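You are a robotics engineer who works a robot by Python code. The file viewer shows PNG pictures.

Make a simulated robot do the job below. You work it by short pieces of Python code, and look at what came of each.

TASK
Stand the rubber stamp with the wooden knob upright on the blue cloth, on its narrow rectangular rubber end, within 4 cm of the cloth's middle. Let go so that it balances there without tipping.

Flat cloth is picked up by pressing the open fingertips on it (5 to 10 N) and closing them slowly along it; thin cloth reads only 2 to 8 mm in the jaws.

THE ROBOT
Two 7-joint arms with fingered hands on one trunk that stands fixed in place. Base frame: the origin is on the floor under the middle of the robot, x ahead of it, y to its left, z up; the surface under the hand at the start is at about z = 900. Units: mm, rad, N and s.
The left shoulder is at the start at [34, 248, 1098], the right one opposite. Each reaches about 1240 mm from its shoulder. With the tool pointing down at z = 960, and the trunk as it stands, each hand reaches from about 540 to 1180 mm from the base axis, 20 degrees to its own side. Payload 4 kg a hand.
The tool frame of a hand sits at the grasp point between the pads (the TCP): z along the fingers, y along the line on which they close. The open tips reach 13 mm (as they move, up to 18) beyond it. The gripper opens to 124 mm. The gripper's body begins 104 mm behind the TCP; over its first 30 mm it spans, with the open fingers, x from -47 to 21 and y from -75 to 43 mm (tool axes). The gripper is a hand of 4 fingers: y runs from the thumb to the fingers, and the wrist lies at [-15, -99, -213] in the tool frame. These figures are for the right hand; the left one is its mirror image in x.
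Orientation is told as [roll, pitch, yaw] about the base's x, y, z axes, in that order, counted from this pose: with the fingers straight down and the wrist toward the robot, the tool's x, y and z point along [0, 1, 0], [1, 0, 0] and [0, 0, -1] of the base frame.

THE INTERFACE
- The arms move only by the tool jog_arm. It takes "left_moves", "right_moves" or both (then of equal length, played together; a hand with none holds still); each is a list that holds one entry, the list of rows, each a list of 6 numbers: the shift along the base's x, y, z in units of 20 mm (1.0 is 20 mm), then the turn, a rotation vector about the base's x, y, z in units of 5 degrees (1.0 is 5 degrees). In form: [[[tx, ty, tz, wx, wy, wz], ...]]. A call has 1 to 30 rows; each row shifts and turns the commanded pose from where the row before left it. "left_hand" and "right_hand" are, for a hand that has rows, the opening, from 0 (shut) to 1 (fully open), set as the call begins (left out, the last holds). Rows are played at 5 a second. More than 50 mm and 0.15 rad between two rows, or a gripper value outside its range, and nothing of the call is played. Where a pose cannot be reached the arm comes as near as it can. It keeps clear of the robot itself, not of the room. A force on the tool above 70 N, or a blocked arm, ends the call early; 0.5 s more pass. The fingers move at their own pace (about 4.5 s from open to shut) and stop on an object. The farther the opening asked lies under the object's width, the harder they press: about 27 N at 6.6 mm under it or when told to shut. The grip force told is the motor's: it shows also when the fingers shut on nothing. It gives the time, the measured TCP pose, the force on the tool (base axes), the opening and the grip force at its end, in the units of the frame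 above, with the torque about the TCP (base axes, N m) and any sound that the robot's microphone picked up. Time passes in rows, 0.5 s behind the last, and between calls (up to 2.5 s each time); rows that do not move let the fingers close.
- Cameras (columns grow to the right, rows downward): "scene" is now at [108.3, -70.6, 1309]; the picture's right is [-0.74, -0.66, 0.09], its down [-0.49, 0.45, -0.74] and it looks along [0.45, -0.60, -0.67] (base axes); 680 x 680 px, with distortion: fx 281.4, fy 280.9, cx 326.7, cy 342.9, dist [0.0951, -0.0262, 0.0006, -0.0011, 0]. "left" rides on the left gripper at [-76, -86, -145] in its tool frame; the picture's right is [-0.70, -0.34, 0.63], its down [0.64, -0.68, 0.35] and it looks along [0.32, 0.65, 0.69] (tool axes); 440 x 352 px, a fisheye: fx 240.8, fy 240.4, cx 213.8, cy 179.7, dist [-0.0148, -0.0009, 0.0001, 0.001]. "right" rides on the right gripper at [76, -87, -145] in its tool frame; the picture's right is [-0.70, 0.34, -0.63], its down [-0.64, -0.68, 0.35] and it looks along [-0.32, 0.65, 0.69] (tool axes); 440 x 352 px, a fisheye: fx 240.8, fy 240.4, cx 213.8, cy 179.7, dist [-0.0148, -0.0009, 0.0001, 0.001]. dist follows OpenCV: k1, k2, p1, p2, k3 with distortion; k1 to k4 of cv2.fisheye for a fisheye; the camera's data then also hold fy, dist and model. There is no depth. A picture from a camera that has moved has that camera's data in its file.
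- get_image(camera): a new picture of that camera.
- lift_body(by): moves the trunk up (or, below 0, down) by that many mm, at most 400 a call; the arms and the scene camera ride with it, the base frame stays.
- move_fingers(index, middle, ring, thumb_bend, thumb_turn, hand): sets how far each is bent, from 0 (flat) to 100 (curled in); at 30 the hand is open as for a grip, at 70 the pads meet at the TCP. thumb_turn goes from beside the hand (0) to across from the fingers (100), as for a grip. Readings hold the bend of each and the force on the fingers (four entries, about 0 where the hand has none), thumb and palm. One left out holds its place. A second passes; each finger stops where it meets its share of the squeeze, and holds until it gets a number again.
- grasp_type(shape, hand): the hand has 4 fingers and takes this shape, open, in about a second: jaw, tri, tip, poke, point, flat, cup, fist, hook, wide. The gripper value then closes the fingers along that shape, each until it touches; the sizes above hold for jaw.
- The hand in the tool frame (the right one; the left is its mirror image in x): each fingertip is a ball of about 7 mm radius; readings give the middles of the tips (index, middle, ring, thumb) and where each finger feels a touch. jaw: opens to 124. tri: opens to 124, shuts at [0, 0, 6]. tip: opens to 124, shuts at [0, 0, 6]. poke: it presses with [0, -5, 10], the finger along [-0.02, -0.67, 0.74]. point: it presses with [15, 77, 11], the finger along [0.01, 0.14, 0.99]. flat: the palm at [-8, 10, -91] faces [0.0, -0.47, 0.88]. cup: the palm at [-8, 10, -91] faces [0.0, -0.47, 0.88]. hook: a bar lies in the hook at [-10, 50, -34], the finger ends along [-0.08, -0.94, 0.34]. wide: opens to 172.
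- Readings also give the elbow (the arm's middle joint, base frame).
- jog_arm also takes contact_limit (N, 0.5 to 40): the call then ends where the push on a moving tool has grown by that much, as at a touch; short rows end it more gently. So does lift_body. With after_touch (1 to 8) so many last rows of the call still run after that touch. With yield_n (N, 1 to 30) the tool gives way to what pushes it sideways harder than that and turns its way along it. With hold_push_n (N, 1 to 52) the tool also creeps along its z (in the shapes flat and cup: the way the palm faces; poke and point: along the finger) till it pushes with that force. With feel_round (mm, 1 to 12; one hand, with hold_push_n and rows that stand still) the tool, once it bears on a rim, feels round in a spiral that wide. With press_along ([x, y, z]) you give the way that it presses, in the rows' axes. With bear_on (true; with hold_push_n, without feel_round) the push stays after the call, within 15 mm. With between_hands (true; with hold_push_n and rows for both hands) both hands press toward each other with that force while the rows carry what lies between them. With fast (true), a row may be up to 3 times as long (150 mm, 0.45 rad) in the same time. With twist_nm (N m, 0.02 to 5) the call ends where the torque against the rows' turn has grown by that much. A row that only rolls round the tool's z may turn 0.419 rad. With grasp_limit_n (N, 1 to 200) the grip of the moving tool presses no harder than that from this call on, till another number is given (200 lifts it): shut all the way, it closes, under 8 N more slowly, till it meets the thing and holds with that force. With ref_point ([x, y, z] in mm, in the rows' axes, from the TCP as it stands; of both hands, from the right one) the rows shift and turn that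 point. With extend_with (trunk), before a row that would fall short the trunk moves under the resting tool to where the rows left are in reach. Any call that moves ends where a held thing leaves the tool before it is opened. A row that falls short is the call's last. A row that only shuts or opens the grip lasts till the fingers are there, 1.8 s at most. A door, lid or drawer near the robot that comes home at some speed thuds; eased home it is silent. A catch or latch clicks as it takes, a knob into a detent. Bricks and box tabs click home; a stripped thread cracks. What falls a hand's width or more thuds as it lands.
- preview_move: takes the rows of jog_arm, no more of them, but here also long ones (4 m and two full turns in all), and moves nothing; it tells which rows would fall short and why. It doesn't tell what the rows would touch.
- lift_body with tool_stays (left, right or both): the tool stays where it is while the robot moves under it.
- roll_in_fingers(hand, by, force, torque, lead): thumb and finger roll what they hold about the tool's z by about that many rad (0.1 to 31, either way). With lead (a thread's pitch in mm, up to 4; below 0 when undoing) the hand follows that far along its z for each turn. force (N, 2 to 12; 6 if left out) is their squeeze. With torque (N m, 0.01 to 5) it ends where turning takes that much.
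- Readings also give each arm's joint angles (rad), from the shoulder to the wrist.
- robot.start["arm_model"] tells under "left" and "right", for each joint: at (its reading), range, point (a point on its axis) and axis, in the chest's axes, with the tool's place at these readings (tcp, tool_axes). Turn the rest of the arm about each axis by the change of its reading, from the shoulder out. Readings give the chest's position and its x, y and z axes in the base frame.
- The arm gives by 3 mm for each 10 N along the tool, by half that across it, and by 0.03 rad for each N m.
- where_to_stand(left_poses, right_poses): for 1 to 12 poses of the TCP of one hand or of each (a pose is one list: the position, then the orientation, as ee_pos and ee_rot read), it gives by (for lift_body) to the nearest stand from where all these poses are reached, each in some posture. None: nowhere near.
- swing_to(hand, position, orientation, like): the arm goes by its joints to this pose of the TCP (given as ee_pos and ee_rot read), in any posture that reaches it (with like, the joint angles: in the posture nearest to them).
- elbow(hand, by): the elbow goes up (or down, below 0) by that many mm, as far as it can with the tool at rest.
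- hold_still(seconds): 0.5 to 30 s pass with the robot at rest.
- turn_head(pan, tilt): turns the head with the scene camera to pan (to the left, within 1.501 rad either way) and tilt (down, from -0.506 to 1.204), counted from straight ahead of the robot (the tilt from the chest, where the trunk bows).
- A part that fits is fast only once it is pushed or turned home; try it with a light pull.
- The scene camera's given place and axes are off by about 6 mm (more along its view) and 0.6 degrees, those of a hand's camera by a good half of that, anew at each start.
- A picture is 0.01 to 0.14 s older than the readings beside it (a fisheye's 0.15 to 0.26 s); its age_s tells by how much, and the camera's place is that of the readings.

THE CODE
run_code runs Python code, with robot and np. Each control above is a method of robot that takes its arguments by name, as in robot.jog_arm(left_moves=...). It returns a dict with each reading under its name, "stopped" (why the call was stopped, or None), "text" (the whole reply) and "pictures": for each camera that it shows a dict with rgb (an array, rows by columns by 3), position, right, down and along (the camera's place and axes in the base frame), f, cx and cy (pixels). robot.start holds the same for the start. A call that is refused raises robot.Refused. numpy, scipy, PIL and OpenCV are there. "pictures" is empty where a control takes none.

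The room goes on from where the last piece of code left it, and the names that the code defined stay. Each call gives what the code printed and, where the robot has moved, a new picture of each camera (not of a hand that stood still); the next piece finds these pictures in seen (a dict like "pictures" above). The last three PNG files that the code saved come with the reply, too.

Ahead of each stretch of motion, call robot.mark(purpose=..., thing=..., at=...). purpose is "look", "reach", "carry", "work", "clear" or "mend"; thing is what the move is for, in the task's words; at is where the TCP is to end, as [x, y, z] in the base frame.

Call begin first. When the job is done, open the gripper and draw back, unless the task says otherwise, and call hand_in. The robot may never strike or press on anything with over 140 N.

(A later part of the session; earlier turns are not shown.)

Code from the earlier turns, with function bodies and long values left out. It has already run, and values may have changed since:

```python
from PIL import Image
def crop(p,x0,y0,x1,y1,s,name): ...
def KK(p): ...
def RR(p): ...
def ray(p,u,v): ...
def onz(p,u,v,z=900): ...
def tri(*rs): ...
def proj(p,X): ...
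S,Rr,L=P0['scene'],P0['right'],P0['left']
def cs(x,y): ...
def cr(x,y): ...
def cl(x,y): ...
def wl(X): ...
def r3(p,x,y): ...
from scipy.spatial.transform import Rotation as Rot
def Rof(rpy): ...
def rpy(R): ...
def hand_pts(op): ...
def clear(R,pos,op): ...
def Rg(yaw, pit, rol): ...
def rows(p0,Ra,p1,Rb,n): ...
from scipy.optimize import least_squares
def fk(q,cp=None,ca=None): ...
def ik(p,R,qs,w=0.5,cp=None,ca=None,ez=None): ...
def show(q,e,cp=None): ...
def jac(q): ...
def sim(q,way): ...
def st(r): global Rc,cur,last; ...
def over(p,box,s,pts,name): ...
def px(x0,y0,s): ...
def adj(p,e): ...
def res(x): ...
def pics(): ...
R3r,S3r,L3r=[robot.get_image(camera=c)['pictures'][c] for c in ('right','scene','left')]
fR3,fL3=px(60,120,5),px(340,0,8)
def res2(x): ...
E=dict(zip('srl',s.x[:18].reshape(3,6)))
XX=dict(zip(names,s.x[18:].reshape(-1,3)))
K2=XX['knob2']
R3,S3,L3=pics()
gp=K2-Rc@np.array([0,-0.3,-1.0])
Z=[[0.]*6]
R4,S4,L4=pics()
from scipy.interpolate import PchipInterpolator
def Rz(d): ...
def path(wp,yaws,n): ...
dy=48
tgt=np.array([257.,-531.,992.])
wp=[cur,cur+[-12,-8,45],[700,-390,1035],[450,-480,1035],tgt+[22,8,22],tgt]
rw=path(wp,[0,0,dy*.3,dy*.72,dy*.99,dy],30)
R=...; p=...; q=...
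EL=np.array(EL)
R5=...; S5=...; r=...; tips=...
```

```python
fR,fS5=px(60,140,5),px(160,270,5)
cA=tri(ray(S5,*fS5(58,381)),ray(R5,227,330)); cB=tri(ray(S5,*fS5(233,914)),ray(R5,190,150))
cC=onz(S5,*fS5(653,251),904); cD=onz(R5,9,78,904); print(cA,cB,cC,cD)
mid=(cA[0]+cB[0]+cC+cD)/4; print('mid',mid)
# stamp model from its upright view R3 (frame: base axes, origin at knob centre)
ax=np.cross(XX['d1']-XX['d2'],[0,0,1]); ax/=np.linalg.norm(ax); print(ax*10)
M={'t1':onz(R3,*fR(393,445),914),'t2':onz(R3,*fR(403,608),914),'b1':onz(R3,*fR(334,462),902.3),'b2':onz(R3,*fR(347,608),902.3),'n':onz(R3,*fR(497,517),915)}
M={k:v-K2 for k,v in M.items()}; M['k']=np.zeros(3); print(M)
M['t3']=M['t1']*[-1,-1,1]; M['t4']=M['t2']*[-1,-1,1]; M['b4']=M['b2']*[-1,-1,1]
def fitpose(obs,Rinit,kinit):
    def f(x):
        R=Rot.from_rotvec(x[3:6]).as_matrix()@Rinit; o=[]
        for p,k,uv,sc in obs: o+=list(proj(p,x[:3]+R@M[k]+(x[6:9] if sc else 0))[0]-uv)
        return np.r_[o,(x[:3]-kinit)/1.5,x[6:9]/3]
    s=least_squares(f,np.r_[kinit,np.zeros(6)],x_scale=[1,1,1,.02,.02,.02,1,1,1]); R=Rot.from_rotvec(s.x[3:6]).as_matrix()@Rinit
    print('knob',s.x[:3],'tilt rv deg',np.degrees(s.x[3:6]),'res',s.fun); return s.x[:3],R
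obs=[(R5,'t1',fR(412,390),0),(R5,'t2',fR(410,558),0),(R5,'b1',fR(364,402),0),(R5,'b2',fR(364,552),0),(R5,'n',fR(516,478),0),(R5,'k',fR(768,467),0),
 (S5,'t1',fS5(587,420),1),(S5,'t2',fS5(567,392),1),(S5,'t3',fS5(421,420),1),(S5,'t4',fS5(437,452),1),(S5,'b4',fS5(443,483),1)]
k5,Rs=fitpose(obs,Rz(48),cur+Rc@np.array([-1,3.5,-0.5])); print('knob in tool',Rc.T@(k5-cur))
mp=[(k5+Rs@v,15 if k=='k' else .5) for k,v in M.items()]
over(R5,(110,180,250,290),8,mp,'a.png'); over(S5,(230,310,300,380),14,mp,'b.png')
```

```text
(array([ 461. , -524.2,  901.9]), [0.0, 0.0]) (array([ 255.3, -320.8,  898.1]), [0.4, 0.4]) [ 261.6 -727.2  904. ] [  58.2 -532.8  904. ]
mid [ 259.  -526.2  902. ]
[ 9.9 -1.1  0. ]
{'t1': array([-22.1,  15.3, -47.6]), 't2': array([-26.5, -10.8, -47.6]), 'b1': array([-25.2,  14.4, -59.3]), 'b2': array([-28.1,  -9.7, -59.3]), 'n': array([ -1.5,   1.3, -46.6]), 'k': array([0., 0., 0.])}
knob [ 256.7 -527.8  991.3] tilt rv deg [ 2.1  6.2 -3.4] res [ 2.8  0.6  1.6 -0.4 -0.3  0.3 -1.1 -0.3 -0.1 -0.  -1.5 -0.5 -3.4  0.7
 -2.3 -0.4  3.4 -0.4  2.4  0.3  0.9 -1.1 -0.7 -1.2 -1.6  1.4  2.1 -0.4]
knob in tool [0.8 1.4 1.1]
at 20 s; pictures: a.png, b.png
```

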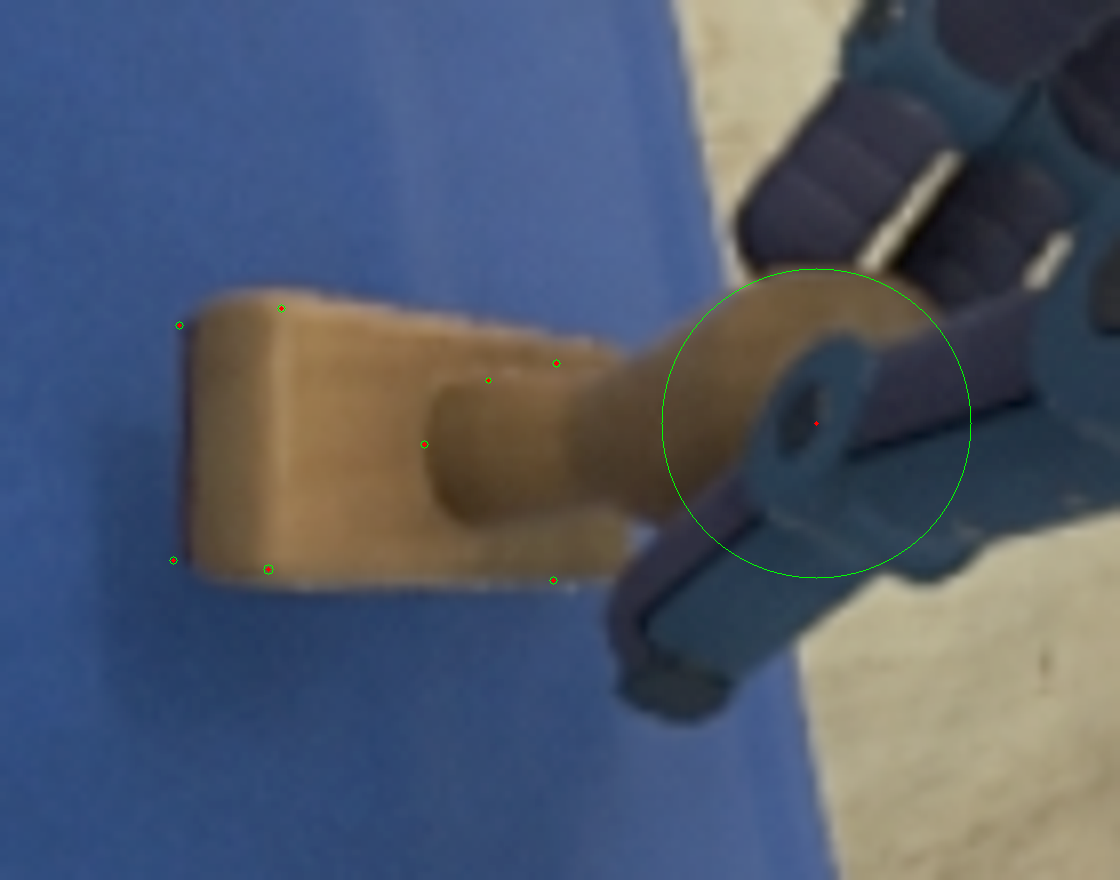

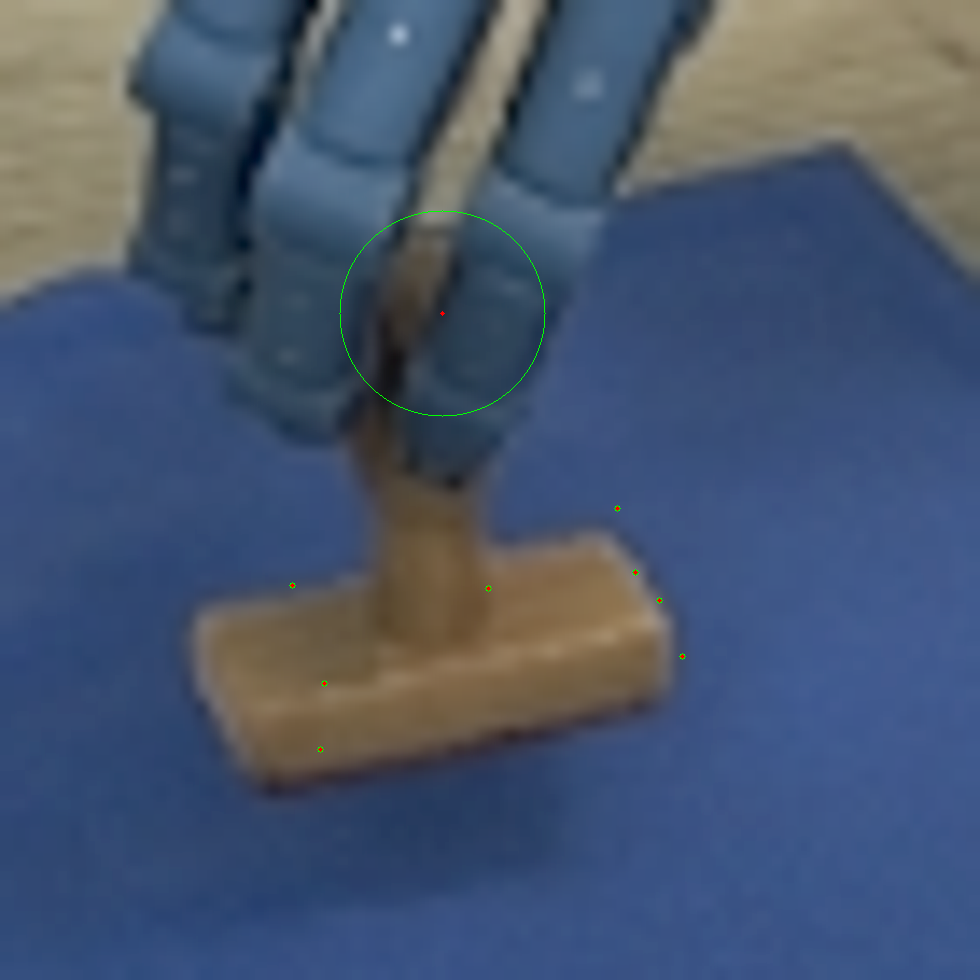

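```python
def model(g):
    a,b,h1,h2,rn,a2,b2=g
    m={'k':[0,0,0],'n':[-rn,0,-h1]}
    for i,(sx,sy) in enumerate([(-1,1),(-1,-1),(1,-1),(1,1)],1):
        m['t%d'%i]=[sx*a,sy*b,-h1]; m['b%d'%i]=[sx*a2,sy*b2,-h2]
    return {k:np.array(v,float) for k,v in m.items()}
R2a,L2a,S2a=adj(R3r,E['r']),adj(L3r,E['l']),adj(S3r,E['s'])
f8,f14=px(110,180,8),px(230,310,14)
UP=[(R3,{'t1':fR(393,445),'t2':fR(403,608),'b1':fR(334,462),'b2':fR(347,608),'n':fR(497,517),'k':fR(730,483),'t3':fR(626,590)}),
 (R2a,{'t1':fR3(117,210),'t2':fR3(108,385),'b1':fR3(72,245),'b2':fR3(66,400),'k':fR3(476,226),'t3':fR3(403,428),'n':fR3(240,315)}),
 (L2a,{'k':fL3(487,484),'t1':fL3(572,773),'t2':fL3(650,710),'t4':fL3(368,610),'b1':fL3(570,815)})]
NOW=[(R5,{'t1':f8(284,300),'t2':f8(280,572),'b1':f8(183,322),'b2':f8(182,565),'n':f8(426,445),'k':f8(815,427),'t3':f8(622,572),'t4':f8(615,356)}),
 (S5,{'t1':f14(660,615),'t2':f14(603,541),'t3':f14(198,618),'t4':f14(250,712),'b4':f14(268,797),'b1':f14(655,710)})]
def fitall(NOW,k_init):
    def f(x):
        m=model(x[:7]); o=[]; Ru=Rz(x[7])
        for i,(p,ob) in enumerate(UP):
            off=x[14+3*i:17+3*i]; o+=list(off/2.5)
            for k,uv in ob.items(): o+=list(proj(p,K2+off+Ru@m[k])[0]-uv)
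        R=Rot.from_rotvec(x[11:14],degrees=True).as_matrix()@Rz(40)
        for i,(p,ob) in enumerate(NOW):
            off=x[23:26]*i
            for k,uv in ob.items(): o+=list((proj(p,x[8:11]+off+R@m[k])[0]-uv)*(1+i))
        return np.r_[o,x[23:26]/5,(x[8:11]-k_init)/2.5]
    s=least_squares(f,np.r_[28,13,47,59,7,28,12,-7,k_init,np.zeros(15)])
    R=Rot.from_rotvec(s.x[11:14],degrees=True).as_matrix()@Rz(40)
    sd=np.sqrt(np.diag(np.linalg.inv(s.jac.T@s.jac)))*s.fun.std()
    print('model',s.x[:8],'knob',s.x[8:11],'rot',s.x[11:14],'sd',sd[11:14],'offs',s.x[14:],'rms',s.fun.std())
    return s.x[8:11],R,model(s.x[:7])
k5,Rs,mm=fitall(NOW,cur+Rc@np.array([-1,3.5,-0.5]))
up=Rs[:,2]; print('up',up*100,'corr',np.degrees(np.cross(up,[0,0,1])),'about long/short',Rz(40).T@np.degrees(np.cross(up,[0,0,1])))
```

```text
model [28.9 13.1 45.  60.4  5.8 28.  12.4 -5.2] knob [ 258.3 -526.7  990.8] rot [4.9 4.9 0.4] sd [0.5 0.4 0.4] offs [ 2.5 -0.2 -0.8 -0.2 -0.3 -2.1  0.9  1.2  0.1 -0.1  6.  -1. ] rms 0.5780346349854819
up [ 8.6 -8.5 99.3] corr [-4.9 -4.9  0. ] about long/short [-6.9 -0.7  0. ]
at 20 s; pictures: none, as the robot has not moved
```

```python
Rp=Rot.from_rotvec([-4.6,-4.7,0],degrees=True).as_matrix()@Rc
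p1=np.array([258.,-528.5,971.])
rw=rows(cur,Rc,p1,Rp,5)+[[0,0,-0.04,0,0,0]]*17
print(robot.preview_move(right_moves=[rw])['text'])
robot.mark(purpose='carry',thing='rubber stamp with the wooden knob',at=[258.,-528.5,962.])
r=robot.jog_arm(right_moves=[rw],contact_limit=2.0); st(r)
R6=adj(robot.get_image(camera='right')['pictures']['right'],E['r'])
S6=adj(robot.get_image(camera='scene')['pictures']['scene'],E['s'])
over(R6,(110,180,250,290),8,[],'a.png'); over(S6,(230,320,300,390),14,[],'b.png')
```

```text
every row is in reach
right fingertips at the last pose, as now bent (base frame): [[250.0, -507.0, 952.0], [265.0, -504.0, 958.0], [279.0, -511.0, 967.0], [262.0, -547.0, 947.0]]
stopped: stopped in row 13 (right hand): the force on the tool changed by as much as was asked; the commanded pose now lies on the row's line, as far along as the tool got
  time 23.2
  right_ee_pos [256.4, -528.8, 967.1]
  right_ee_rot [-0.354, -0.123, 1.684]
  right_force [0.1, 0.6, 1.7]
  right_torque [0.05, 0.01, 0.0]
  right_opening 25.2
  right_finger_force 7.4
  right_shape jaw
  right_bend [61.0, 60.0, 64.0, 64.0, 100.0]
  right_finger forces [3.7, 4.1, 0.1, 0.0, 6.7, 0.0]
  right_fingertips [[8.0, 20.5, 5.7], [-9.2, 22.9, 5.4], [-25.0, 16.9, 0.4], [0.4, -18.5, 6.5]]
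  right_touch [[5.9, 16.3, 4.4], [-8.5, 17.9, 4.8], None, [0.7, -11.3, -0.2]]
  right_joint angles [1.658, 2.265, -1.381, 2.365, 2.485, -1.363, -1.723]
  right_elbow [-271.4, -670.2, 1109.4]
  chest position [-2.2, -3.7, 1095.7]
at 23 s; pictures: scene, right, a.png, b.png
```

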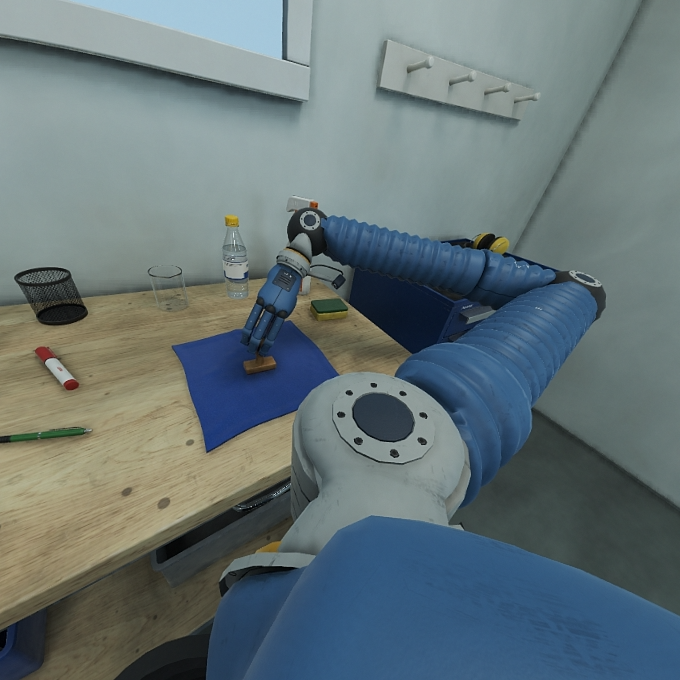

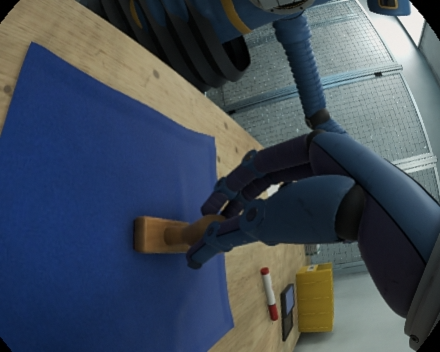

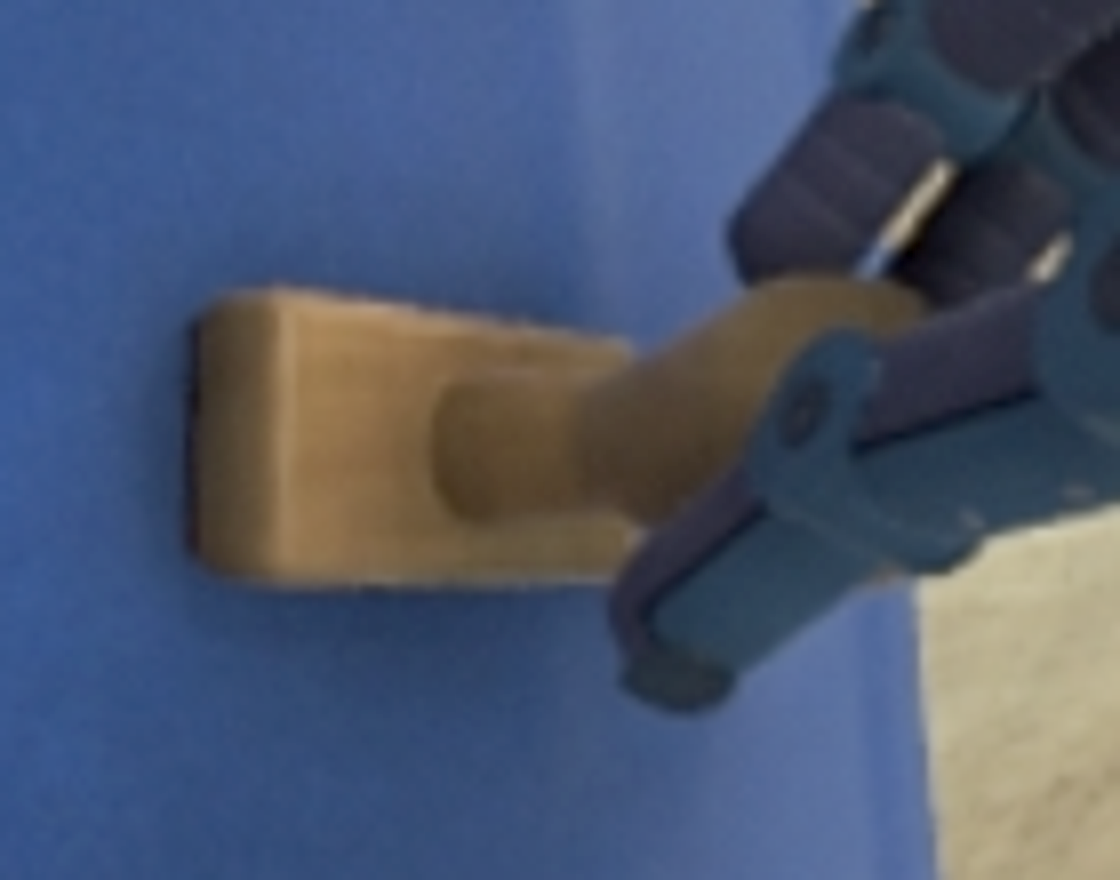

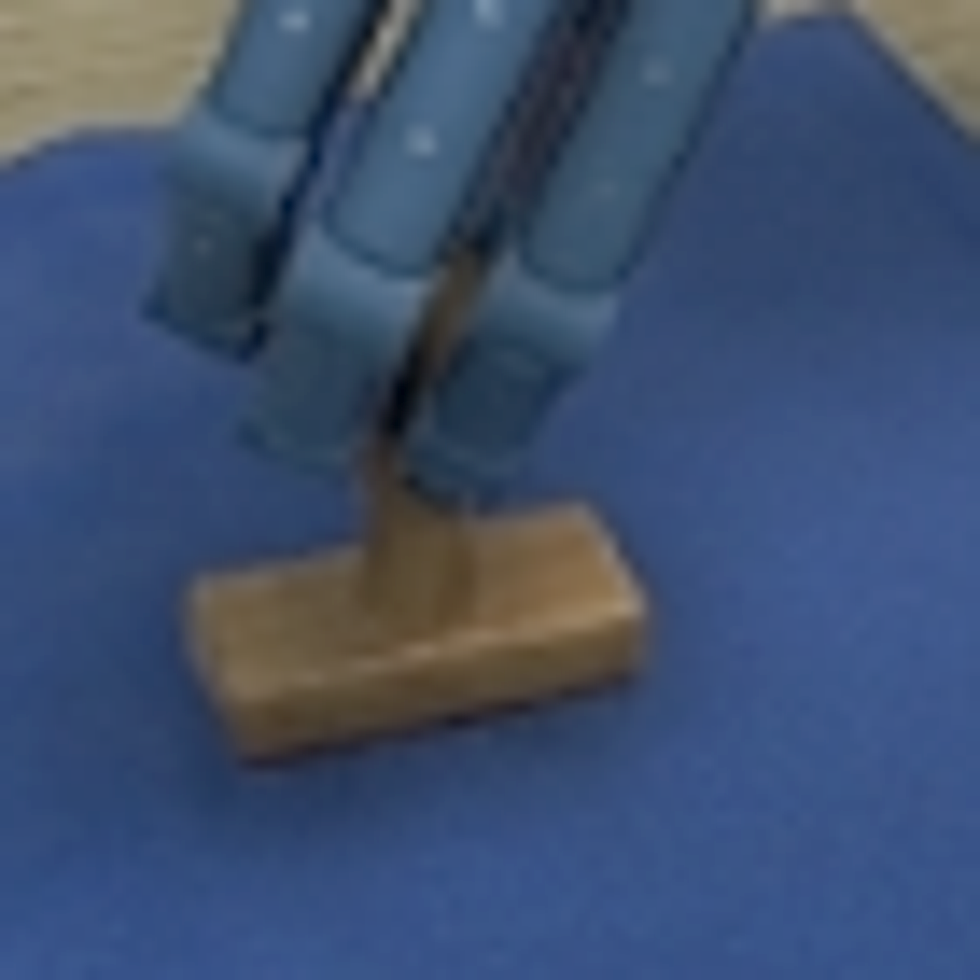

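```python
r=robot.hold_still(seconds=0.8); st(r)
f14b=px(230,320,14)
NOW=[(R6,{'t1':f8(287,300),'t2':f8(284,572),'b1':f8(190,322),'b2':f8(187,560),'n':f8(430,443),'k':f8(815,429),'t3':f8(625,570),'t4':f8(622,354)}),
 (S6,{'t1':f14b(636,602),'t2':f14b(585,513),'t3':f14b(194,590),'t4':f14b(236,699),'b4':f14b(255,771),'b1':f14b(632,686)})]
k6,Rs,mm=fitall(NOW,cur+Rc@np.array([-1,3.5,-0.5]))
print('tilt about long/short',Rz(40).T@np.degrees(np.cross(Rs[:,2],[0,0,1])))
```

```text
stopped: None
  time 24.0
  right_ee_pos [256.4, -528.6, 967.3]
  right_ee_rot [-0.354, -0.123, 1.684]
  right_force [0.7, -0.1, 1.8]
  right_mean force [0.16, 0.63, 1.31]
  right_torque [0.0, -0.03, 0.0]
  right_opening 24.4
  right_finger_force 5.2
  right_shape jaw
  right_bend [61.0, 60.0, 64.0, 64.0, 100.0]
  right_finger forces [3.9, 4.1, 0.0, 0.0, 7.0, 0.0]
  right_fingertips [[8.0, 20.5, 5.7], [-9.2, 22.9, 5.4], [-25.0, 16.9, 0.4], [0.4, -18.5, 6.5]]
  right_touch [[5.7, 17.6, 3.7], [-8.4, 18.2, 5.5], None, [1.1, -10.4, -1.7]]
  right_joint angles [1.658, 2.265, -1.379, 2.365, 2.485, -1.363, -1.723]
  right_elbow [-271.4, -670.2, 1109.4]
  chest position [-2.3, -3.6, 1095.7]
model [28.9 13.  44.8 59.9  5.8 28.  12.3 -5.2] knob [ 258.7 -526.6  965. ] rot [0.5 0.3 0.3] sd [0.6 0.5 0.4] offs [ 2.2 -0.3 -0.6 -0.5 -0.4 -1.9  0.8  1.4  0.1 -0.1  6.2 -1.7] rms 0.6085512138993274
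tilt about long/short [-0.6  0.1  0. ]
at 24 s; pictures: scene
```

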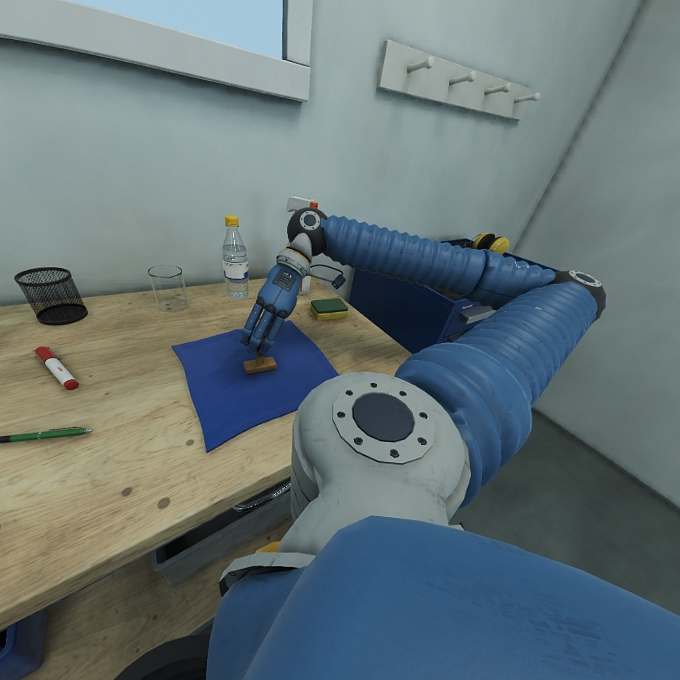

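```python
back=cur+np.array([-10,-15,125.])
robot.mark(purpose='clear',thing='rubber stamp with the wooden knob',at=[float(x) for x in back])
r=robot.jog_arm(right_moves=[Z*4],right_hand=0.55); st(r)
R7=adj(robot.get_image(camera='right')['pictures']['right'],E['r'])
S7=adj(robot.get_image(camera='scene')['pictures']['scene'],E['s'])
mp=[(k6+Rs@v,15 if k=='k' else .5) for k,v in mm.items()]
over(R7,(110,180,250,290),8,mp,'a.png'); over(S7,(230,320,300,390),14,[],'b.png')
```

```text
stopped: None
  time 26.1
  right_ee_pos [258.1, -529.4, 967.1]
  right_ee_rot [-0.354, -0.123, 1.684]
  right_force [0.0, 0.2, -1.0]
  right_mean force [-0.13, 0.24, 0.65]
  right_torque [0.02, -0.02, 0.03]
  right_opening 68.4
  right_finger_force 0.1
  right_shape jaw
  right_bend [48.0, 48.0, 48.0, 48.0, 100.0]
  right_finger forces [0.0, 0.0, 0.0, 0.0, 0.0, 0.1]
  right_fingertips [[8.3, 40.5, 4.8], [-9.6, 41.0, 5.4], [-25.0, 42.5, -0.2], [-0.5, -42.4, 4.2]]
  right_joint angles [1.658, 2.265, -1.381, 2.365, 2.484, -1.361, -1.723]
  right_elbow [-271.2, -672.5, 1111.3]
  chest position [-2.2, -3.8, 1095.7]
at 26 s; pictures: scene, right, a.png, b.png
```

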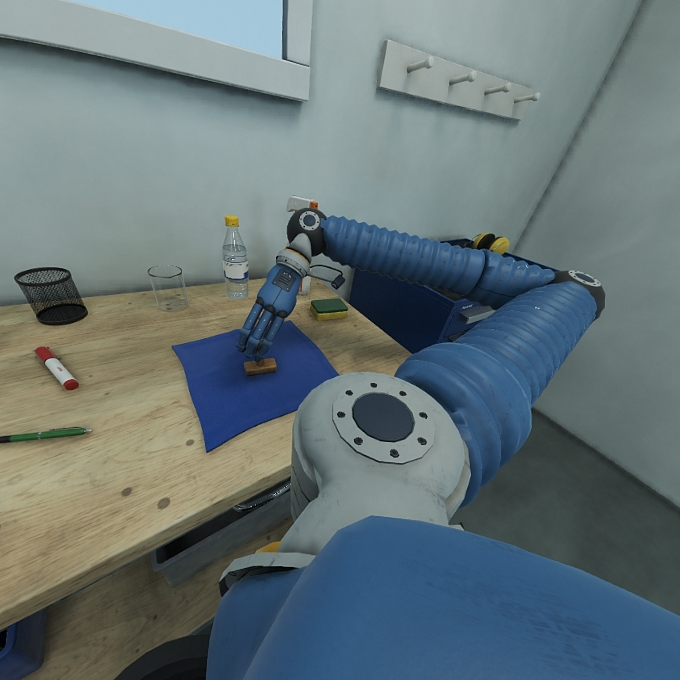

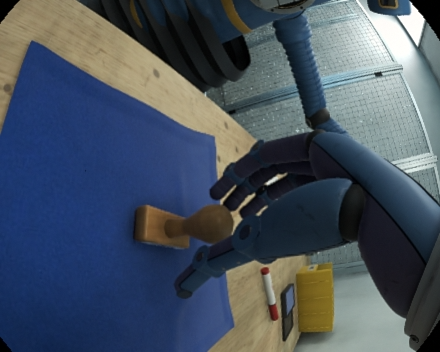

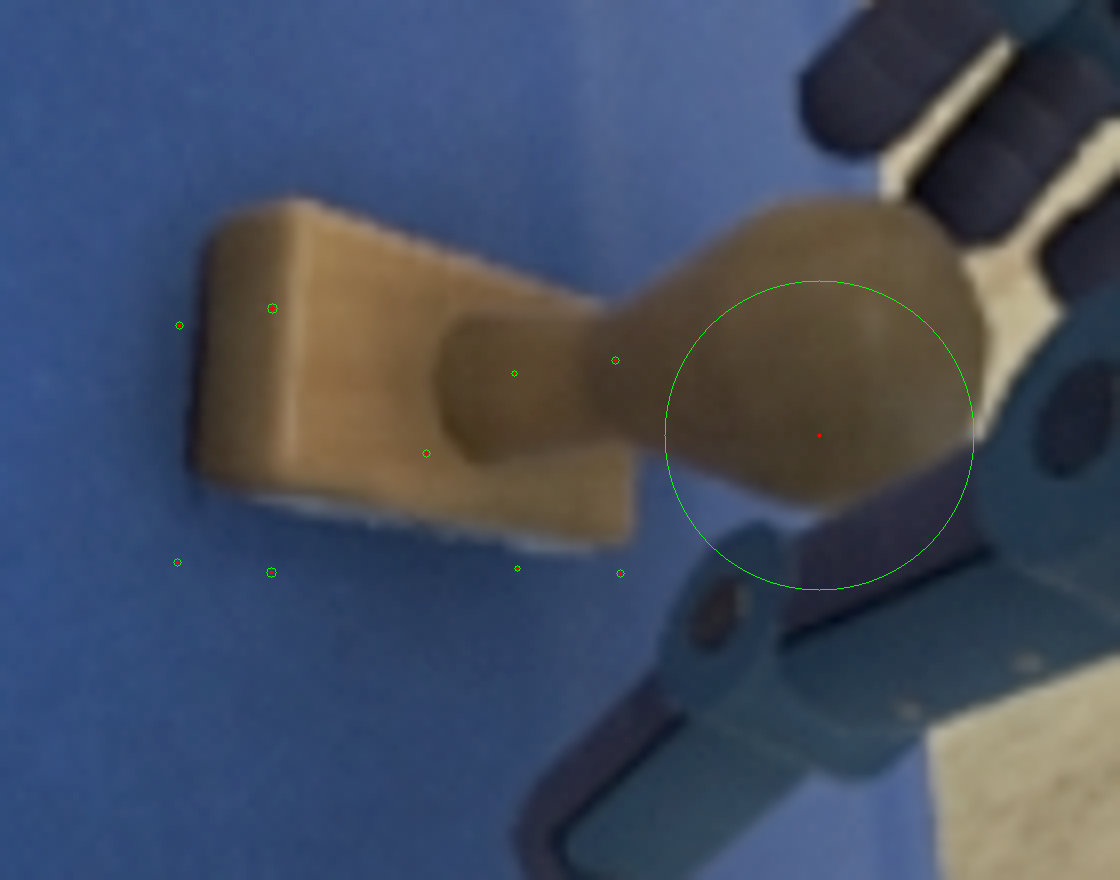

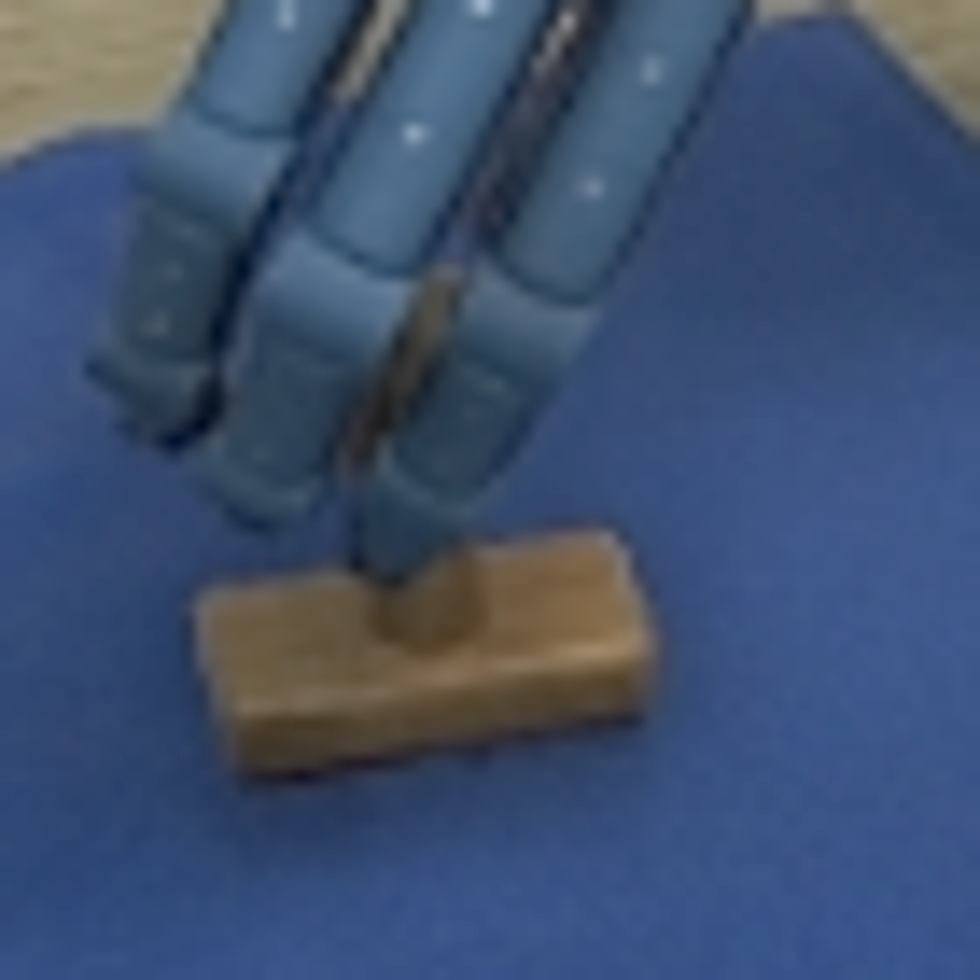

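```python
back=cur+np.array([-15,-25,140.])
rw=path([cur,cur+[-8,-1,40],back],[0,0,0],9)
print(robot.preview_move(right_moves=[rw])['text'])
robot.mark(purpose='clear',thing='rubber stamp with the wooden knob',at=[float(x) for x in back])
r=robot.jog_arm(right_moves=[rw],right_hand=1.0); st(r)
R8=adj(robot.get_image(camera='right')['pictures']['right'],E['r'])
S8=adj(robot.get_image(camera='scene')['pictures']['scene'],E['s'])
over(R8,(30,190,170,300),8,[],'a.png'); over(S8,(230,320,300,390),14,[([259,-526,904],1)],'b.png')
```

```text
every row is in reach
right fingertips at the last pose, as now bent (base frame): [[232.0, -513.0, 1104.0], [248.0, -512.0, 1110.0], [261.0, -511.0, 1120.0], [249.0, -595.0, 1097.0]]
stopped: None
  time 28.4
  right_ee_pos [242.9, -554.2, 1105.4]
  right_ee_rot [-0.354, -0.123, 1.684]
  right_force [0.0, 0.2, -0.2]
  right_torque [-0.01, -0.01, -0.01]
  right_opening 116.7
  right_finger_force 0.1
  right_shape jaw
  right_bend [30.0, 30.0, 30.0, 23.0, 98.0]
  right_finger forces [0.1, 0.0, 0.0, 0.0, 0.1, 0.0]
  right_fingertips [[8.8, 69.3, 4.7], [-8.6, 69.4, 4.5], [-25.6, 70.4, 0.0], [0.3, -69.2, 0.7]]
  right_joint angles [1.656, 2.22, -1.058, 2.234, 2.672, -1.569, -1.557]
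  right_elbow [-253.1, -682.6, 1118.8]
  chest position [-2.2, -3.9, 1095.7]
at 30 s; pictures: scene, right, a.png, b.png
```

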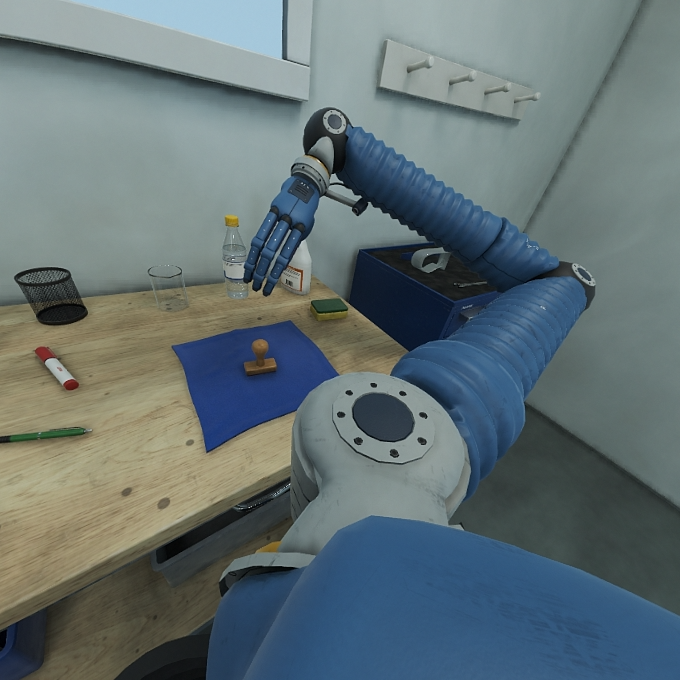

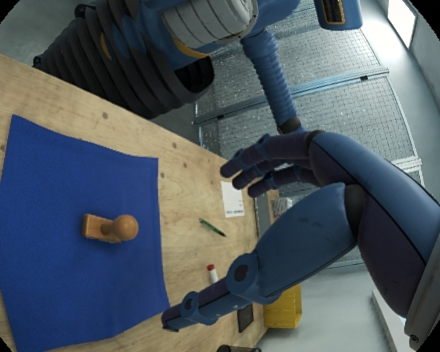

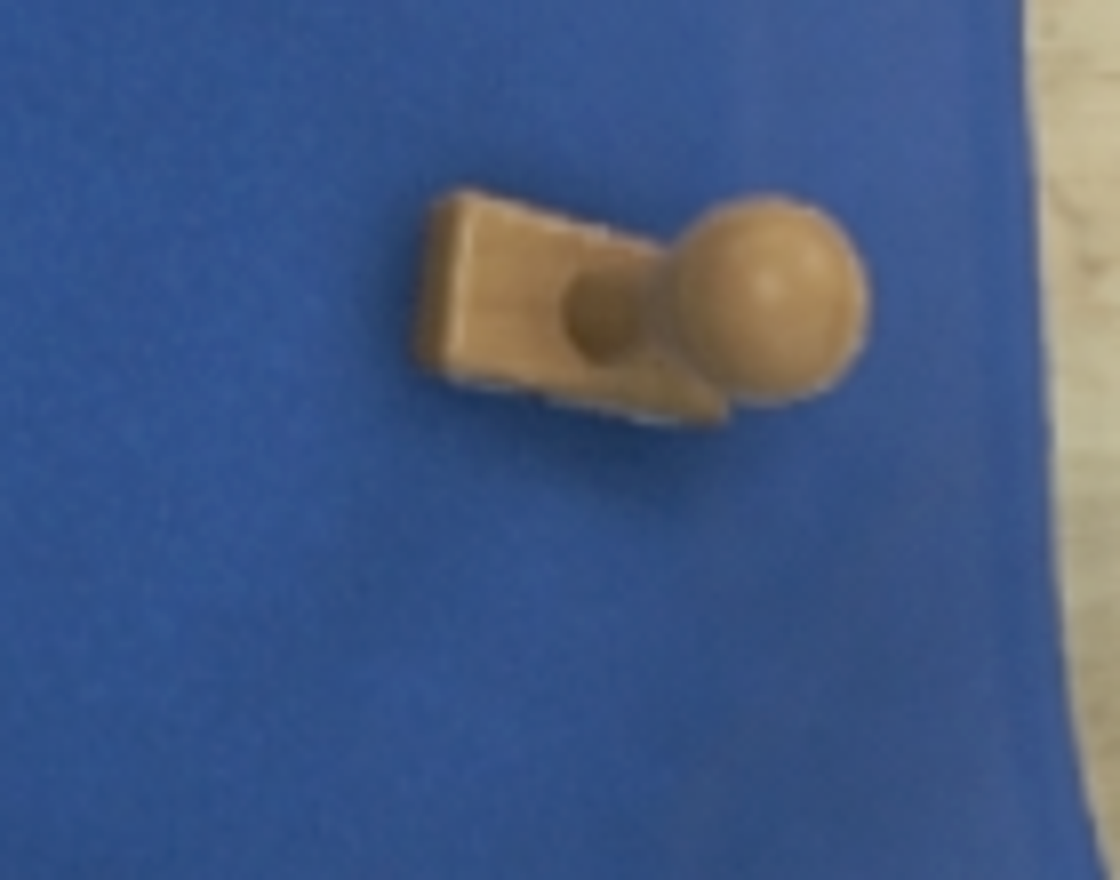

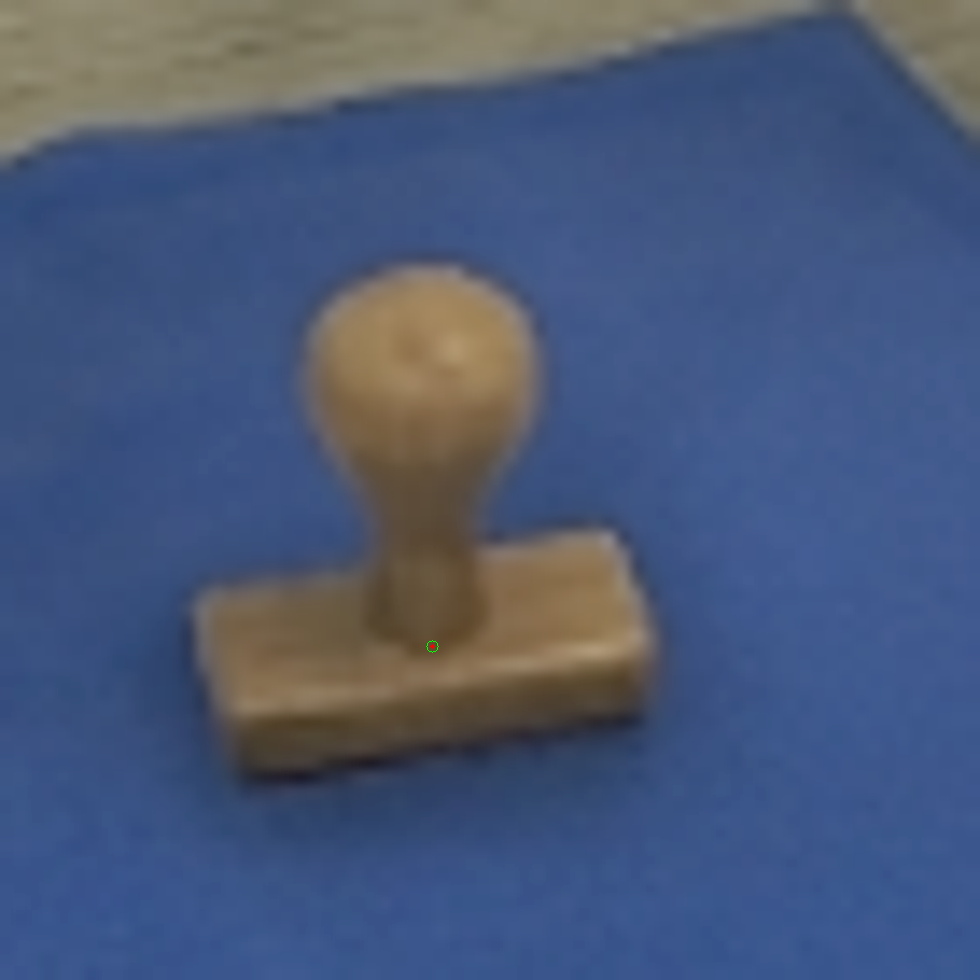

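```python
robot.hold_still(seconds=2)
k,e=tri(ray(R8,*px(30,190,8)(768,300)),ray(S8,*f14b(423,375)))
cs4=[onz(R8,*uv,903) for uv in [(12.5,114),(158,158),(170,307)]]+[cC]
print(k,e,np.mean(cs4,0),'distance',np.linalg.norm(k[:2]-mid[:2]),np.linalg.norm(k[:2]-np.mean(cs4,0)[:2]))
R9,S9,L9=pics()
over(S9,(230,320,300,390),14,[(k,15),(mid,1)],'a.png')
Image.fromarray(np.hstack([L['rgb'],L9['rgb']])).save('b.png')
```

```text
[ 257.3 -518.4  963.2] [1.4, 1.4] [ 261.  -527.   903.2] distance 7.986563264604243 9.359025452629673
at 36 s; pictures: scene, a.png, b.png
```

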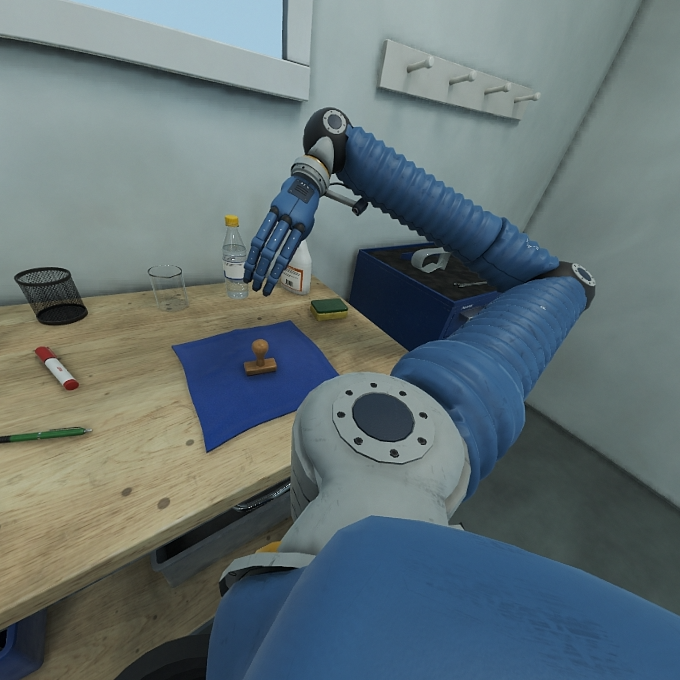

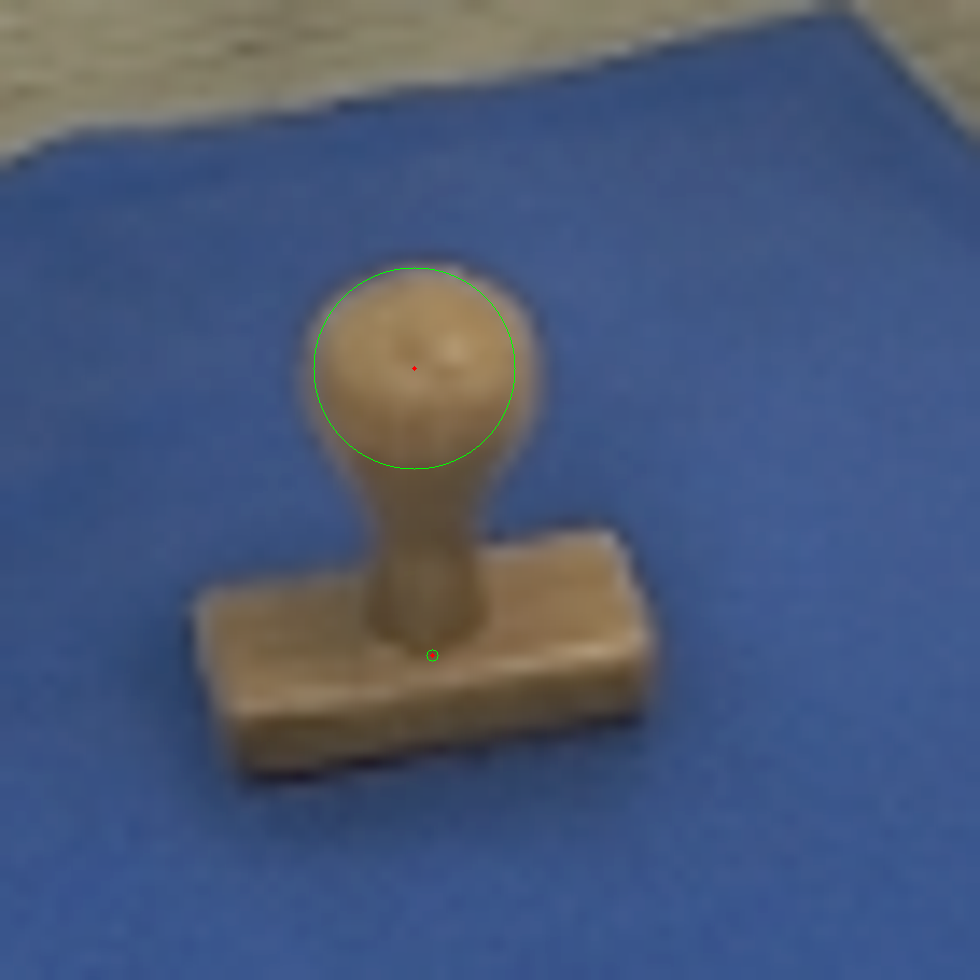

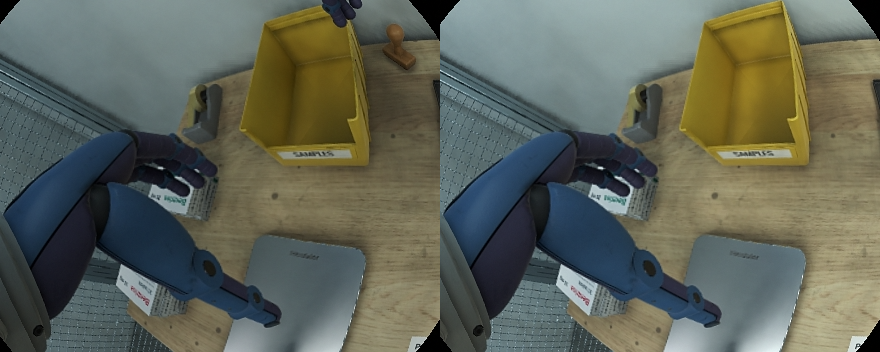

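Request:
hand_in()

```text
Handed in.
```

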